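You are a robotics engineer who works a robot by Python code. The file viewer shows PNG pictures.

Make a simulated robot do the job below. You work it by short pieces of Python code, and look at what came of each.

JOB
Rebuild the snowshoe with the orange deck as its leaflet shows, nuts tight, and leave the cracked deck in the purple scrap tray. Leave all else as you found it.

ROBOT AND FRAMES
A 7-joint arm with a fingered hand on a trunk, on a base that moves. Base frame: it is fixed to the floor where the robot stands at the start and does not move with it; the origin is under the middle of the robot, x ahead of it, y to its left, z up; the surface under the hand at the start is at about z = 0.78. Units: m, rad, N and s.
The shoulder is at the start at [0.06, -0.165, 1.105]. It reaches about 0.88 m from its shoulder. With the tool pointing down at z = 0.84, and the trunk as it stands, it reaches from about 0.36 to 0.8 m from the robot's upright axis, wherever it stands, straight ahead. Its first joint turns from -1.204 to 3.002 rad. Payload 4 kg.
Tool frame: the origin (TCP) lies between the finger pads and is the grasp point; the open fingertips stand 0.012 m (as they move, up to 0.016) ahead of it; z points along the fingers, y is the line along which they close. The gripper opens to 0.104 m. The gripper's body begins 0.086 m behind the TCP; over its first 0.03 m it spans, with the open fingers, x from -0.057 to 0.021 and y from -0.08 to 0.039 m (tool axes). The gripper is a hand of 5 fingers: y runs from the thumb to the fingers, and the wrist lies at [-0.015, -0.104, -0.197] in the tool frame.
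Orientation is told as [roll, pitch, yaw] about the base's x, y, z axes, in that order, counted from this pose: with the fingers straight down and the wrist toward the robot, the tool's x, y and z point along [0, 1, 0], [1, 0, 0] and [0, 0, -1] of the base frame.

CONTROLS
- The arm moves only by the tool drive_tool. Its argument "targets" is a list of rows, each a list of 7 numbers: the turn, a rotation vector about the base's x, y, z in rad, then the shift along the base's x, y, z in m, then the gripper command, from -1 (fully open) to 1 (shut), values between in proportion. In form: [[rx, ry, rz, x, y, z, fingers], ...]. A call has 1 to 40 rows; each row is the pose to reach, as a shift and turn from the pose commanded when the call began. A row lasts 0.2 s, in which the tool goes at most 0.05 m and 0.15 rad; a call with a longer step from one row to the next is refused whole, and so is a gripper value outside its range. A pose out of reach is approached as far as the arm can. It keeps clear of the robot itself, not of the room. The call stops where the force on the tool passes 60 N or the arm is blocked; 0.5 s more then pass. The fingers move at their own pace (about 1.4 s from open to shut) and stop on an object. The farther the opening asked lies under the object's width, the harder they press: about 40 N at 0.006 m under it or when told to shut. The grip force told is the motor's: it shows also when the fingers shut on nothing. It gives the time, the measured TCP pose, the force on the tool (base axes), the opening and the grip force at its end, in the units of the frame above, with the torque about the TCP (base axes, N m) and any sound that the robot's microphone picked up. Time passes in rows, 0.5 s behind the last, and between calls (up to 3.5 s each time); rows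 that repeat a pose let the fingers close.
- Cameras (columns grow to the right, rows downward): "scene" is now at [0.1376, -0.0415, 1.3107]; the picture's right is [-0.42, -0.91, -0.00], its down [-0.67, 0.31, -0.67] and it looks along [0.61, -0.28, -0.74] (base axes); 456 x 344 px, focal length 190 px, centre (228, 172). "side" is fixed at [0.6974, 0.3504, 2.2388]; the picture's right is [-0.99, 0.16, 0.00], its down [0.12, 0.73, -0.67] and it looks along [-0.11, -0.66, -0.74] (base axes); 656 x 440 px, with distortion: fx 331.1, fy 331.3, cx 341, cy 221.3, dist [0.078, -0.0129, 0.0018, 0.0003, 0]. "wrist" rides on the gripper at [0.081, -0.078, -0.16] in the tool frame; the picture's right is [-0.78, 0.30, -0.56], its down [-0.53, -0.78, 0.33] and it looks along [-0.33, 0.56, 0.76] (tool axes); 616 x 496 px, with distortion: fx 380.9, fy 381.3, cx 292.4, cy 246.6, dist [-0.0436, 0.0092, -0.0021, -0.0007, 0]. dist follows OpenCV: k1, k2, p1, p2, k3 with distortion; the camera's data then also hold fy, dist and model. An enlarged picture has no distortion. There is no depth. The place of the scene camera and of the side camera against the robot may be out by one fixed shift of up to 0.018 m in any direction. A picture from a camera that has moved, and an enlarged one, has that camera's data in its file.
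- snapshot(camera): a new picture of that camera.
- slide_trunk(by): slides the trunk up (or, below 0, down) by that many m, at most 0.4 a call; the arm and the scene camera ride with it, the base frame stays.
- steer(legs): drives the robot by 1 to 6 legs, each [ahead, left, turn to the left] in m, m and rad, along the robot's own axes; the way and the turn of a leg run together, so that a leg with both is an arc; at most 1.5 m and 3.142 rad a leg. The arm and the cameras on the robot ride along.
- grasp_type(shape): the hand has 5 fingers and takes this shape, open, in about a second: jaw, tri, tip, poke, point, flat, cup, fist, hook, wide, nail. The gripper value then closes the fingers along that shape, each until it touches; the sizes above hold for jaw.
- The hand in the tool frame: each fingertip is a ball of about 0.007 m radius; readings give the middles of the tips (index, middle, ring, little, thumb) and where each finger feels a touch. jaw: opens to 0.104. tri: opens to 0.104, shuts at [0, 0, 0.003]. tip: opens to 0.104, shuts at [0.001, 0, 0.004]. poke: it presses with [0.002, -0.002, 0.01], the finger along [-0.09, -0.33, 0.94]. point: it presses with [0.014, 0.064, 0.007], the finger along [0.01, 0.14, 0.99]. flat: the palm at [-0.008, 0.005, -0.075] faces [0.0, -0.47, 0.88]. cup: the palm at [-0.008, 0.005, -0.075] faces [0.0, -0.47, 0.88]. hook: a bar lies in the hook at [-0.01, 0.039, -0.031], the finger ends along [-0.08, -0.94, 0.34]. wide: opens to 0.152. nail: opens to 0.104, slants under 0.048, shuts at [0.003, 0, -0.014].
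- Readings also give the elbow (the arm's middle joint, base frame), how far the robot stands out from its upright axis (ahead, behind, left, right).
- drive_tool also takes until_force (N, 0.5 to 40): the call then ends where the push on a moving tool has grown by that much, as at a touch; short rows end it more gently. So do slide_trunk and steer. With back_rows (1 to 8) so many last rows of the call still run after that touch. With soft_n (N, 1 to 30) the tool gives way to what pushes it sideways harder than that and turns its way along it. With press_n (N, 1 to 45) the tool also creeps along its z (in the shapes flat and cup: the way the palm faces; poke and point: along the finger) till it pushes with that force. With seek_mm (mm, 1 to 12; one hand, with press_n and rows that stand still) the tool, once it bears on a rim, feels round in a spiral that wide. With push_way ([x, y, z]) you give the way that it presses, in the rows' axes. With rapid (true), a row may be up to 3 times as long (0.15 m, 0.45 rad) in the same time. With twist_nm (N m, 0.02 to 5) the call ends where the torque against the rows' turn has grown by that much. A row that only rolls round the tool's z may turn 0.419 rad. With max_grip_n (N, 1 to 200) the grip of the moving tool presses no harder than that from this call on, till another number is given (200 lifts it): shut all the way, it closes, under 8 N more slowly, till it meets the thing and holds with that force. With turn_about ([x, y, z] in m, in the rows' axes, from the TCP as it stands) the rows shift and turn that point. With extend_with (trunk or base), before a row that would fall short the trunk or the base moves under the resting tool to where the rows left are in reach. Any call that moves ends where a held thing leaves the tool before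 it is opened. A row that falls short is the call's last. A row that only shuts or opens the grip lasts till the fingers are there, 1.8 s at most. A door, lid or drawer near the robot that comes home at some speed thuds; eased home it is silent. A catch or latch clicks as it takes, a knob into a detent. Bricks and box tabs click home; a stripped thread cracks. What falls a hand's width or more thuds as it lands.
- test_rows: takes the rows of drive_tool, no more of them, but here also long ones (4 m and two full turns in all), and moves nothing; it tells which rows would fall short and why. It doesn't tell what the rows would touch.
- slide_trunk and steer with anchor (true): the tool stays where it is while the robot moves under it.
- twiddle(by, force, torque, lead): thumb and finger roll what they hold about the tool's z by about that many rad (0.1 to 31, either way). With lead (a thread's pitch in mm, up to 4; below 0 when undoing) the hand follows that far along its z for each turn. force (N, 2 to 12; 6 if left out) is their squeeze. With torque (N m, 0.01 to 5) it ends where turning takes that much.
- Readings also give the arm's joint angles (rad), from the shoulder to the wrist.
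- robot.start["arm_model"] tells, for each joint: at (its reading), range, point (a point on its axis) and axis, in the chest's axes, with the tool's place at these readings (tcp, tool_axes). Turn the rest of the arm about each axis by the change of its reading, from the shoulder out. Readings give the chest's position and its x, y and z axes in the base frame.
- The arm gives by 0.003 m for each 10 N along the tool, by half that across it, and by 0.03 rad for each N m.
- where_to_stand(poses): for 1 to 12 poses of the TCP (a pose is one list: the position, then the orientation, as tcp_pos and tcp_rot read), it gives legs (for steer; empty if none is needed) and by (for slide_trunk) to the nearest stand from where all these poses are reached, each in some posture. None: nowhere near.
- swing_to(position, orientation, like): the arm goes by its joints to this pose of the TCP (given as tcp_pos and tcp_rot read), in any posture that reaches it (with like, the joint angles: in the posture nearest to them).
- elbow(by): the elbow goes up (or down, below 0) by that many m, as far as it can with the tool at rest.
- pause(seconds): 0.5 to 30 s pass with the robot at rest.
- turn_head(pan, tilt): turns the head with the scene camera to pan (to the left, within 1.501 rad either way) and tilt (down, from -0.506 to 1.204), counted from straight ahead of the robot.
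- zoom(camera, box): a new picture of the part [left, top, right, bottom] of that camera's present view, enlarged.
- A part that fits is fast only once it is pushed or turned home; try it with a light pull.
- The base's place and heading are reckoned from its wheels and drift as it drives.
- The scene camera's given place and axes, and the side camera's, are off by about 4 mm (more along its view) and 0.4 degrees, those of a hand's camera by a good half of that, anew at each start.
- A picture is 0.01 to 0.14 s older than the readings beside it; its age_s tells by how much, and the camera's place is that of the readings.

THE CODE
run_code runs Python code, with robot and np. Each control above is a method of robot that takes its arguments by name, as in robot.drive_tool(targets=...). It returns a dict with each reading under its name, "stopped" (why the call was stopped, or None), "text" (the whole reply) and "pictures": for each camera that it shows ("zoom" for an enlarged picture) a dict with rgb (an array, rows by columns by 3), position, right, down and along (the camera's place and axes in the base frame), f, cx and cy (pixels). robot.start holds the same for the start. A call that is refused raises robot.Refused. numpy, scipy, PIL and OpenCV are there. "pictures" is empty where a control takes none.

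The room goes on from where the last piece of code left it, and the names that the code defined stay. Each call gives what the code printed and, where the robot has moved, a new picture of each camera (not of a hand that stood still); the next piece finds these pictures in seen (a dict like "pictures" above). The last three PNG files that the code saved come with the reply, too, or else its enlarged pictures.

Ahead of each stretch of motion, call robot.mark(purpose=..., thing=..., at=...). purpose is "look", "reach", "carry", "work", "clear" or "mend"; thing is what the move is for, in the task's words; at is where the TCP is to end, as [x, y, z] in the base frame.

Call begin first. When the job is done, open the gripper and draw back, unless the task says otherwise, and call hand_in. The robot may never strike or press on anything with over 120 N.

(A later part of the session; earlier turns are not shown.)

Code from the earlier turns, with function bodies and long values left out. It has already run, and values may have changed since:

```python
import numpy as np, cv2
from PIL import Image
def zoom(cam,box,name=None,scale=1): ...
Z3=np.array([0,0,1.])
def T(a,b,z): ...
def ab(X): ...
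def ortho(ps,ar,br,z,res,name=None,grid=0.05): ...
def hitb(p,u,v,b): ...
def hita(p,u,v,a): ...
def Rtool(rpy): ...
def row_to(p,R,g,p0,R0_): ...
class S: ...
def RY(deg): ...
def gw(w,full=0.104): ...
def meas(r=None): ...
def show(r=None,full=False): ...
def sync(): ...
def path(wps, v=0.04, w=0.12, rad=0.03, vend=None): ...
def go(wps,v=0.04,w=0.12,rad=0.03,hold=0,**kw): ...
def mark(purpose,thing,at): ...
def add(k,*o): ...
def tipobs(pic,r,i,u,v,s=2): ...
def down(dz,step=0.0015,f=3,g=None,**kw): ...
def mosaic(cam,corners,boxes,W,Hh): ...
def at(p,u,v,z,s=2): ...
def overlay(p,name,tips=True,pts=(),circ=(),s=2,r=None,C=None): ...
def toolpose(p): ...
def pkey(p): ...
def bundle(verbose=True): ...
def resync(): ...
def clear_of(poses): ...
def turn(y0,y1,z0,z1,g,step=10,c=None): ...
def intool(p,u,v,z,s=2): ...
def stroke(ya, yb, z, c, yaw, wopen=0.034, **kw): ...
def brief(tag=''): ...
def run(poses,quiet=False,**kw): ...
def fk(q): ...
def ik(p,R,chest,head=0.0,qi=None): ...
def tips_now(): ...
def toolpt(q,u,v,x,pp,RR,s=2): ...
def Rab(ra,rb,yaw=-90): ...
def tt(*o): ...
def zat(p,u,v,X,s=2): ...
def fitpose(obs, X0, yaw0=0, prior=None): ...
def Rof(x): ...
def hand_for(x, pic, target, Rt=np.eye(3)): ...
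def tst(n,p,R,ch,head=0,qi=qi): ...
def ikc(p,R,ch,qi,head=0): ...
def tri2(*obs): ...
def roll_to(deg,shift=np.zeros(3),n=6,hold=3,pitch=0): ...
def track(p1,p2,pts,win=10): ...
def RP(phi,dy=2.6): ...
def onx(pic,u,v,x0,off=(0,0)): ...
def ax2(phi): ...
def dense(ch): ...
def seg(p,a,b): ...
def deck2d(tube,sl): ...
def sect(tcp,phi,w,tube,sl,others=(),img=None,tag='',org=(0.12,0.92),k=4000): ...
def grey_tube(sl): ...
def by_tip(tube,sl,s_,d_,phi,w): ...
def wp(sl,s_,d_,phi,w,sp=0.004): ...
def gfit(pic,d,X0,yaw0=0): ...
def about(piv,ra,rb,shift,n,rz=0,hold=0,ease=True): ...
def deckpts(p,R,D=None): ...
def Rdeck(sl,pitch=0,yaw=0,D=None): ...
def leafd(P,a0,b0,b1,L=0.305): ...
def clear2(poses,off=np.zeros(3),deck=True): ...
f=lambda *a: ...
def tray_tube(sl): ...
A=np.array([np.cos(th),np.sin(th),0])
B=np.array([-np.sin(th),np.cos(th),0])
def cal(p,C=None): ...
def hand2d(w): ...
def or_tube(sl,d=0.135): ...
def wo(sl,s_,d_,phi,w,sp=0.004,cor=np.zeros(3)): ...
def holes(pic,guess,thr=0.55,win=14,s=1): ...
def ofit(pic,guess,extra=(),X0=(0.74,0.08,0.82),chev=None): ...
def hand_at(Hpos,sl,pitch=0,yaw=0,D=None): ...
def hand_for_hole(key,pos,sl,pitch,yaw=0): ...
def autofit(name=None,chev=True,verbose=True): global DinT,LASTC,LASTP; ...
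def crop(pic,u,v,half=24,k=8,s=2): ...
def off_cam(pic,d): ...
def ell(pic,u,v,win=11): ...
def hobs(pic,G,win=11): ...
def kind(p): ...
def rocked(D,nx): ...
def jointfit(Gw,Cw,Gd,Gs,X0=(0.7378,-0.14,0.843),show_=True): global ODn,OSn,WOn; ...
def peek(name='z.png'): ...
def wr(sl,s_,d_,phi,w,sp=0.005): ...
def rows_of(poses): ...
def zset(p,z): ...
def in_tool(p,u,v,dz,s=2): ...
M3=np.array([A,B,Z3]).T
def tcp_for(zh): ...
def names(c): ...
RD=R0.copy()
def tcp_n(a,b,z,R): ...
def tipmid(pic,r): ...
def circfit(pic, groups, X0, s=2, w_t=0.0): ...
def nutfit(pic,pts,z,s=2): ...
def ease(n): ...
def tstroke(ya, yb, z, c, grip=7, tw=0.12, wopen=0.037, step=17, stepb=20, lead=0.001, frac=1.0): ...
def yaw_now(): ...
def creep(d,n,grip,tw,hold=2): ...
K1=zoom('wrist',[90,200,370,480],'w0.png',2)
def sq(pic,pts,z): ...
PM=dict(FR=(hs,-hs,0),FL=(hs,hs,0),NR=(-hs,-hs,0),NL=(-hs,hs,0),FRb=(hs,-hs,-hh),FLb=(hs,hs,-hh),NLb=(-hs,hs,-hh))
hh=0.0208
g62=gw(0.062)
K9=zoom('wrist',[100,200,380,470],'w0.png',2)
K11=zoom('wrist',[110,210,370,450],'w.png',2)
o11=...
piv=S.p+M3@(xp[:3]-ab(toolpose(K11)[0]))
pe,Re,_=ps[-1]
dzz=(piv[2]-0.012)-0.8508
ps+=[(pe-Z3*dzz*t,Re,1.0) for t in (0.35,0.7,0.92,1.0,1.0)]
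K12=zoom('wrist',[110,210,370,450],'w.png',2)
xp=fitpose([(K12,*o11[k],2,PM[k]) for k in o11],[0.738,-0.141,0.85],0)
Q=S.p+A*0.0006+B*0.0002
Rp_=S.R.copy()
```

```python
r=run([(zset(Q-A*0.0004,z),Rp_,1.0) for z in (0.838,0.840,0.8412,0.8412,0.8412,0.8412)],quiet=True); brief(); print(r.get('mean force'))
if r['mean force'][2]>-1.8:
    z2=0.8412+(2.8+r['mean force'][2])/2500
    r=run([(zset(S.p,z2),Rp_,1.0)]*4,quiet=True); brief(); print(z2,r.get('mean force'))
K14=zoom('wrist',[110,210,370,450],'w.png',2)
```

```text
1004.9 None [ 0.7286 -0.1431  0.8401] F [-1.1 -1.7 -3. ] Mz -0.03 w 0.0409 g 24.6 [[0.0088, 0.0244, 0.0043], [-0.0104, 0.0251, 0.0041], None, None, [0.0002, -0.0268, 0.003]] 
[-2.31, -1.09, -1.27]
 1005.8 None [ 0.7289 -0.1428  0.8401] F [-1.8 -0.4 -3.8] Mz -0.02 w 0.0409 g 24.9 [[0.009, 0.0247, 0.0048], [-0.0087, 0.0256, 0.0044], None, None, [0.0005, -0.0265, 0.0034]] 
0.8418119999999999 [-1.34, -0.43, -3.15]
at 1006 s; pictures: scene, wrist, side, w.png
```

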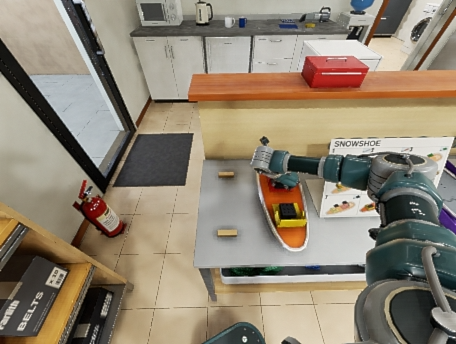

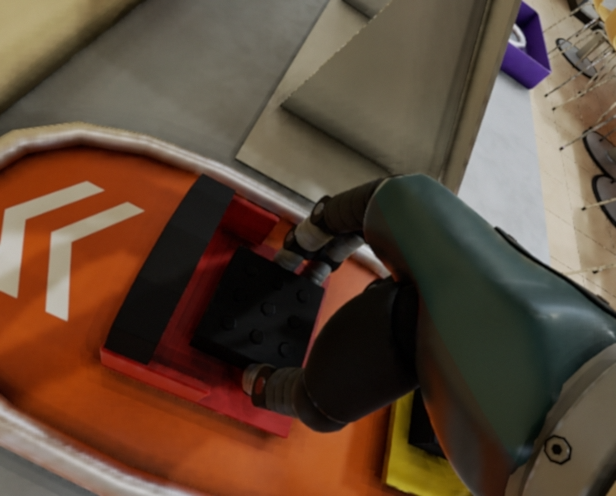

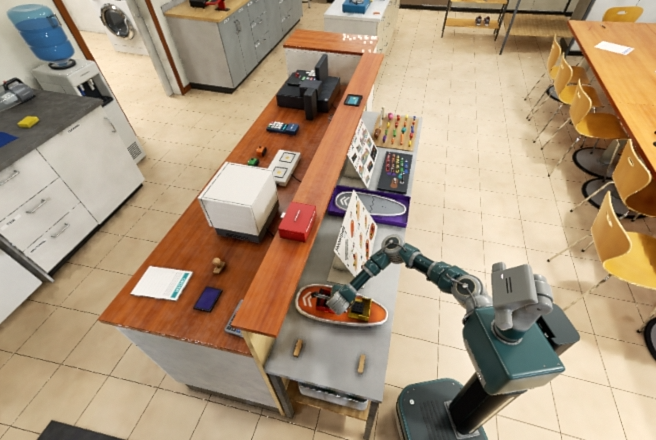

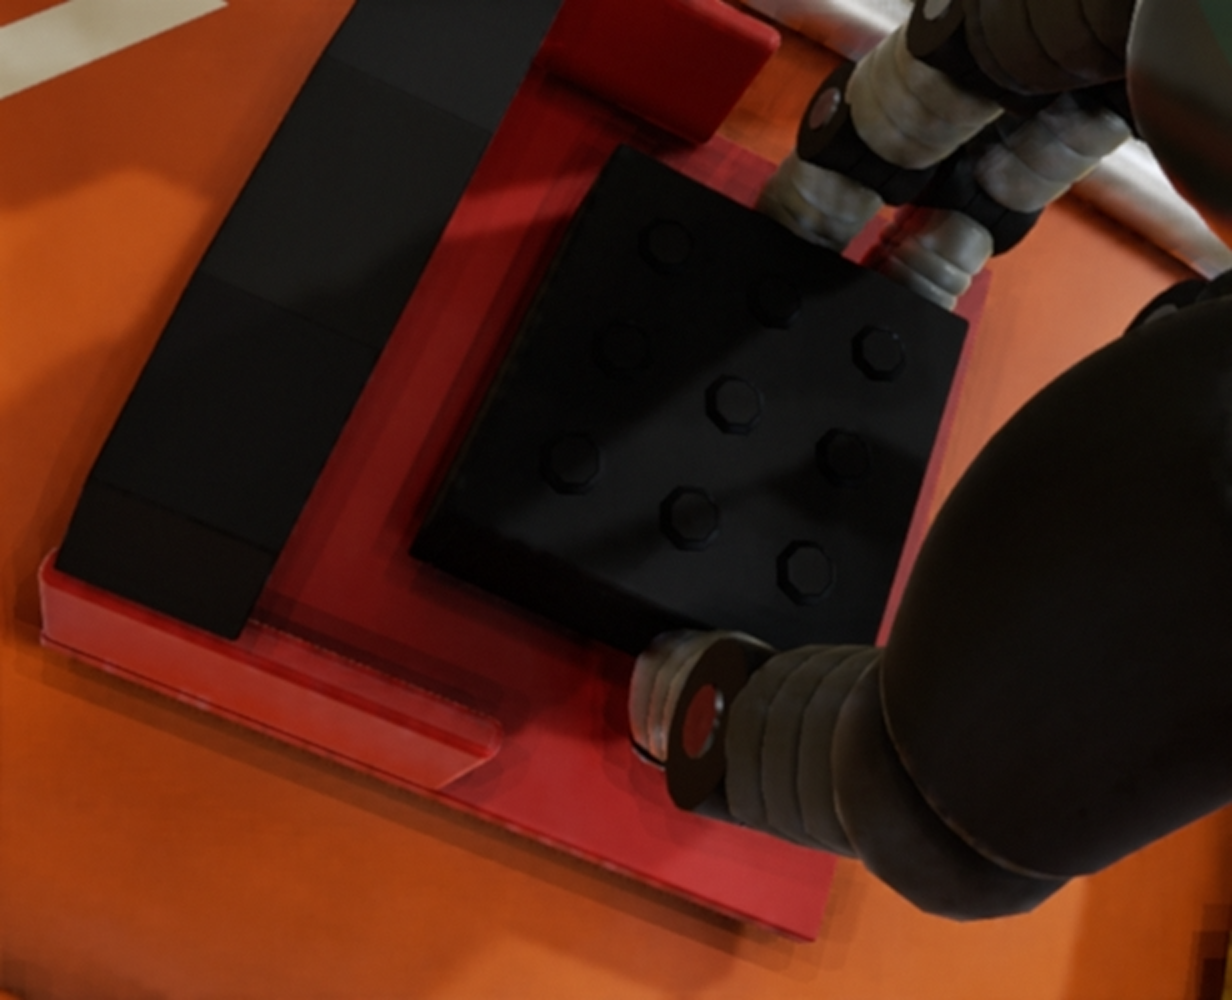

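```python
p=zset(S.p,0.8407); E=T(0.47,-0.36,0.95)
mark('clear','black pad',E)
r=run([(p,Rp_,1.0),(p,Rp_,g62)]+[(zset(p-A*da,z),Rp_,g62) for da,z in ((0.001,0.847),(0.004,0.862),(0.008,0.878),(0.012,0.892),(0.016,0.90))],quiet=True); brief()
F1=zoom('wrist',[40,160,480,496],'w0.png',2)
r=go([(T(0.60,-0.16,0.925),Rab(0,-4),-0.7),(T(0.49,-0.27,0.945),RD,-1.0),(E,RD,-1.0,0.03)],quiet=True); brief()
p1=zoom('scene',[235,140,335,260],'c.png',2)
p2=zoom('side',[280,170,430,380],'s.png',2)
```

```text
1008.4 None [ 0.712  -0.1436  0.9004] F [-0.8  0.8  0. ] Mz -0.03 w 0.0637 g 0.0 None 
 1011.8 None [ 0.4705 -0.3579  0.9502] F [-0.5 -0.6  0.7] Mz 0.05 w 0.1008 g 0.1 None
at 1012 s; pictures: scene, wrist, side, w0.png, c.png, s.png
```

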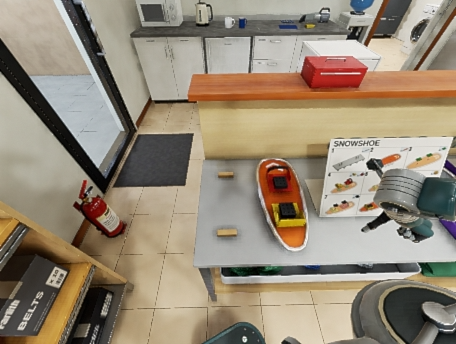

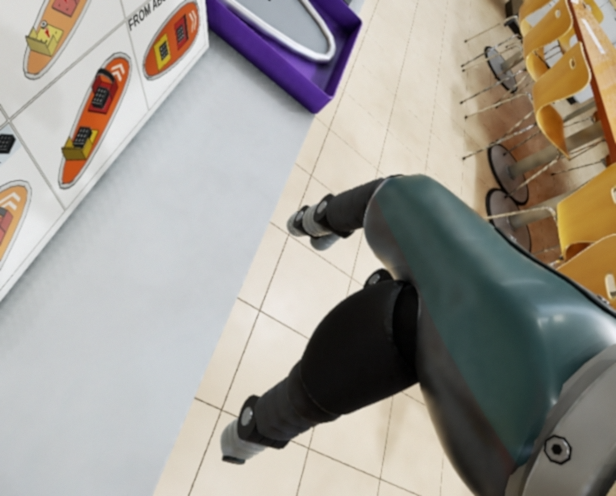

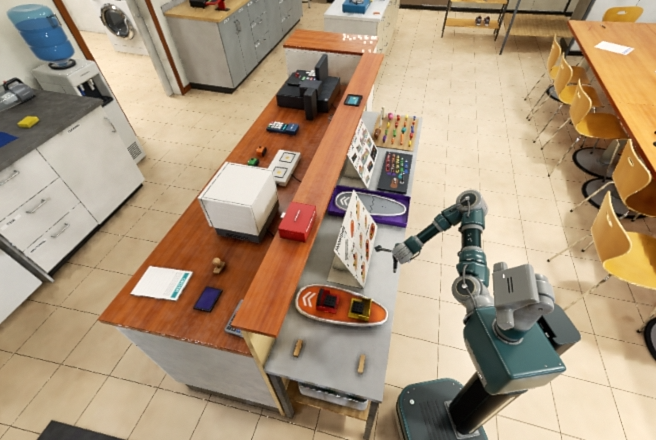

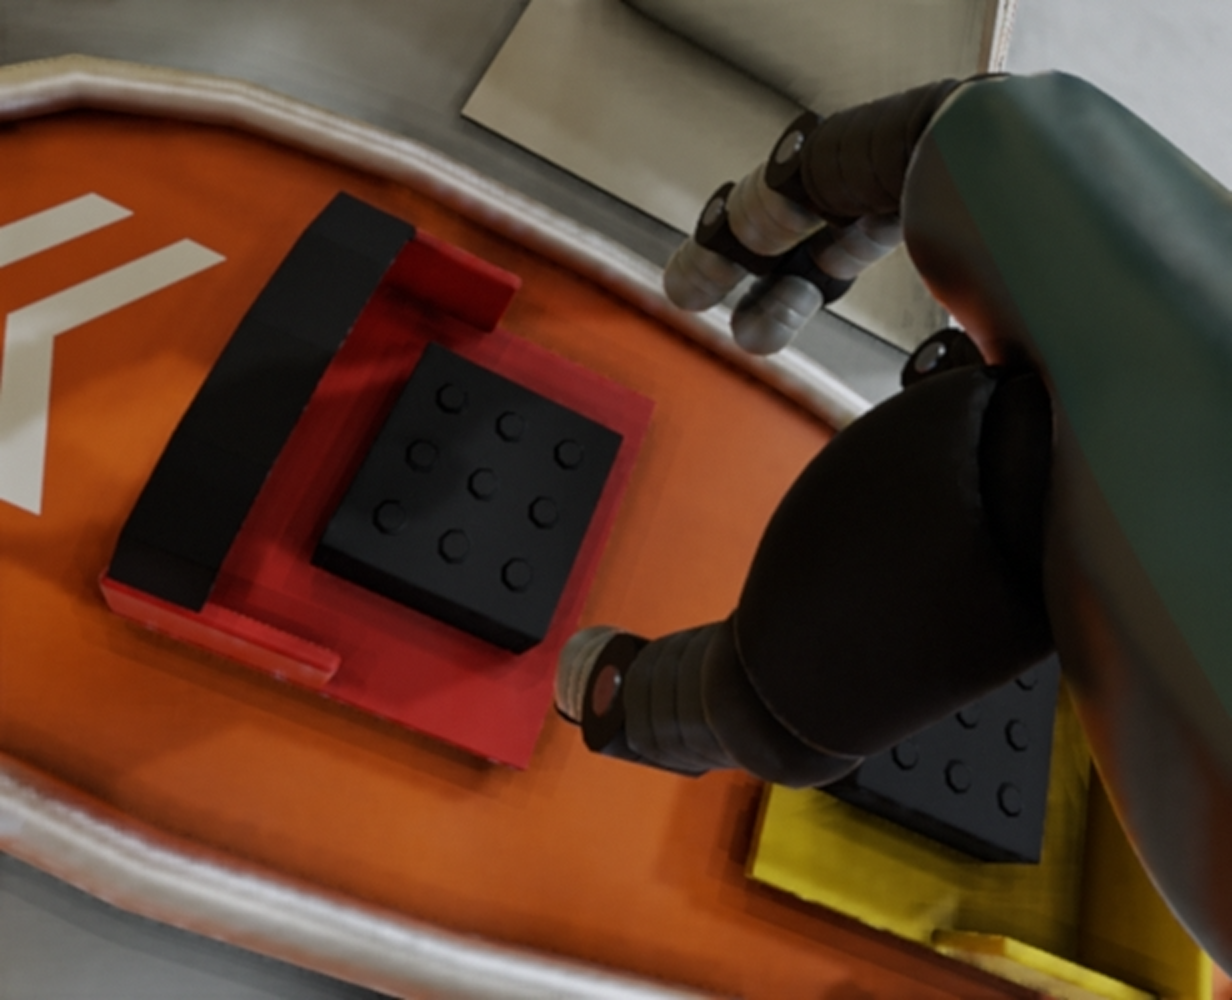

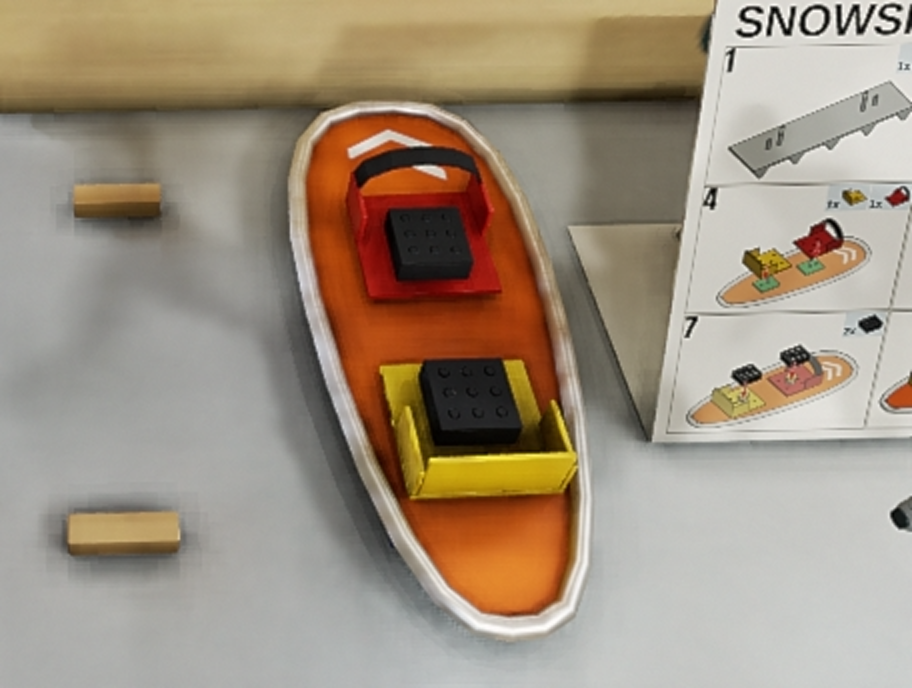

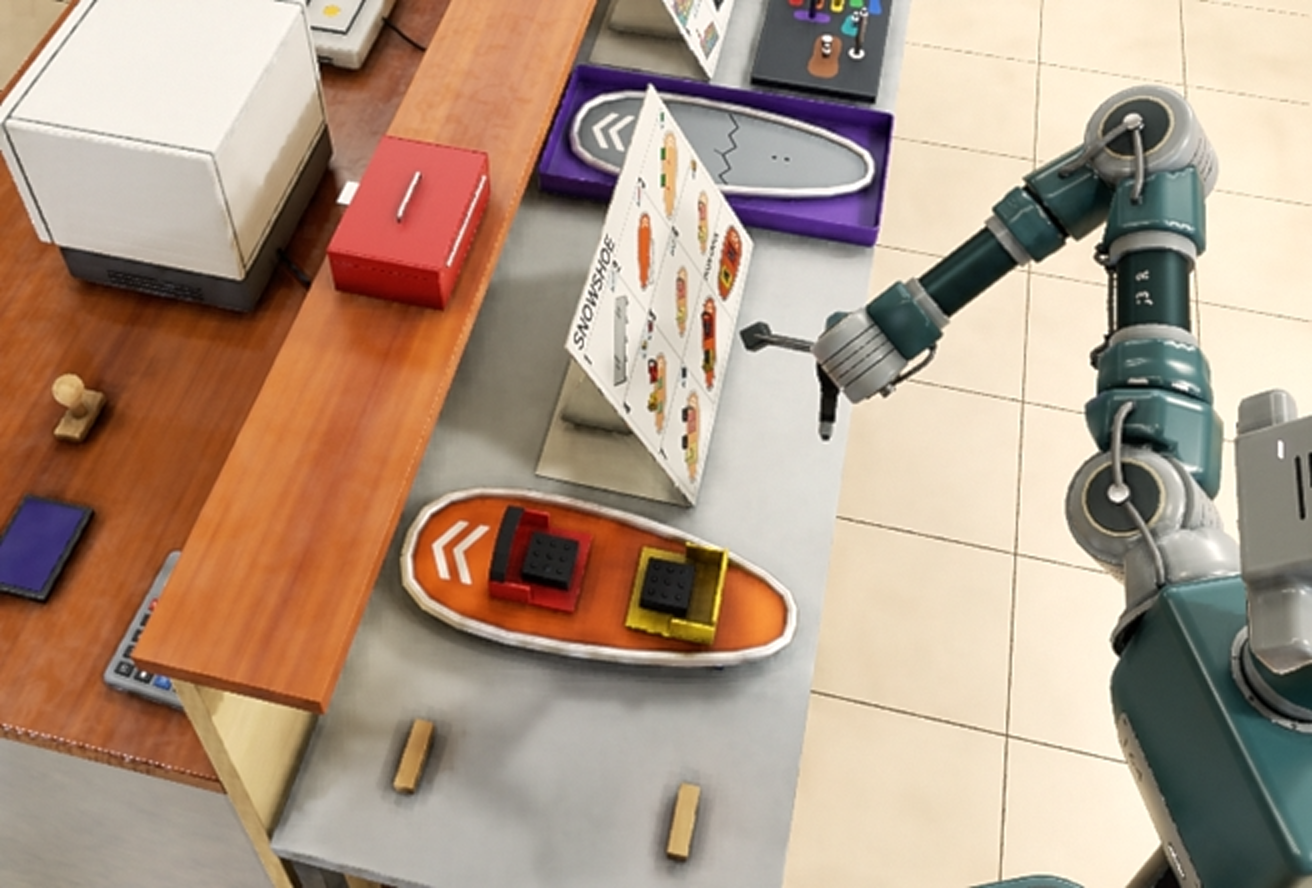

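```python
oF=dict(FR=(433,342),NR=(622,436),NL=(541,637),FLb=(311,563),NLb=(518,653),s_FR=(453,397),s_MR=(513,425),s_NR=(571,452),s_FM=(423,454),s_MM=(484,483),s_NM=(545,511),s_FL=(391,515),s_ML=(455,545),s_NL=(518,574))
fitpose([(F1,*oF[k],2,PM[k]) for k in oF],[0.738,-0.141,0.845],0)
o9=dict(FR=(602,295),NR=(841,436),FRb=(551,324),FLb=(421,600),s_FR=(636,379),s_MR=(708,422),s_NR=(779,463),s_FM=(601,461),s_MM=(677,503),s_NM=(750,544),s_FL=(563,549),s_ML=(644,591),s_NL=(720,631))
fitpose([(K9,*o9[k],2,PM[k]) for k in o9],[0.608,-0.141,0.845],0)
a0=robot.start['pictures']['side']['rgb']; a1=robot.snapshot(camera='side')['pictures']['side']['rgb']
cr=lambda im: cv2.resize(im[60:430,190:470],None,fx=2.6,fy=2.6,interpolation=cv2.INTER_CUBIC)
Image.fromarray(np.hstack([cr(a0),cr(a1)])).save('cmp.png')
```

```text
origin [ 0.7367 -0.1423  0.8438] tilt a,b / yaw [ 0.24  0.34 -0.29] rms mm 0.206
origin [ 0.6073 -0.1419  0.8432] tilt a,b / yaw [-0.46  0.18  0.21] rms mm 0.144
at 1012 s; pictures: cmp.png
```

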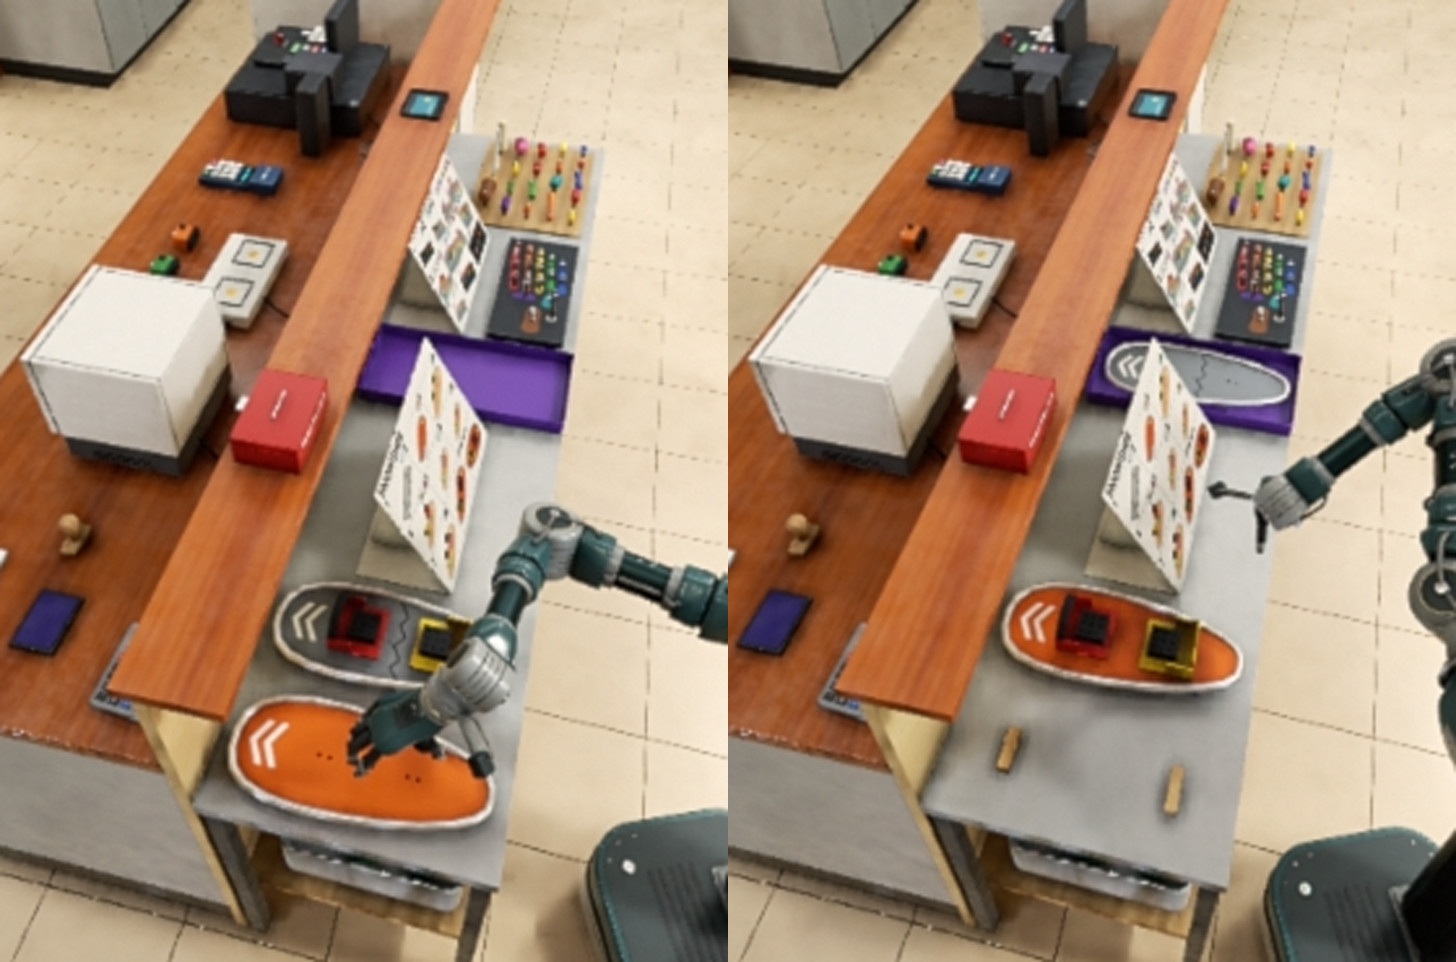

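Request:
hand_in()

```text
Handed in.
```

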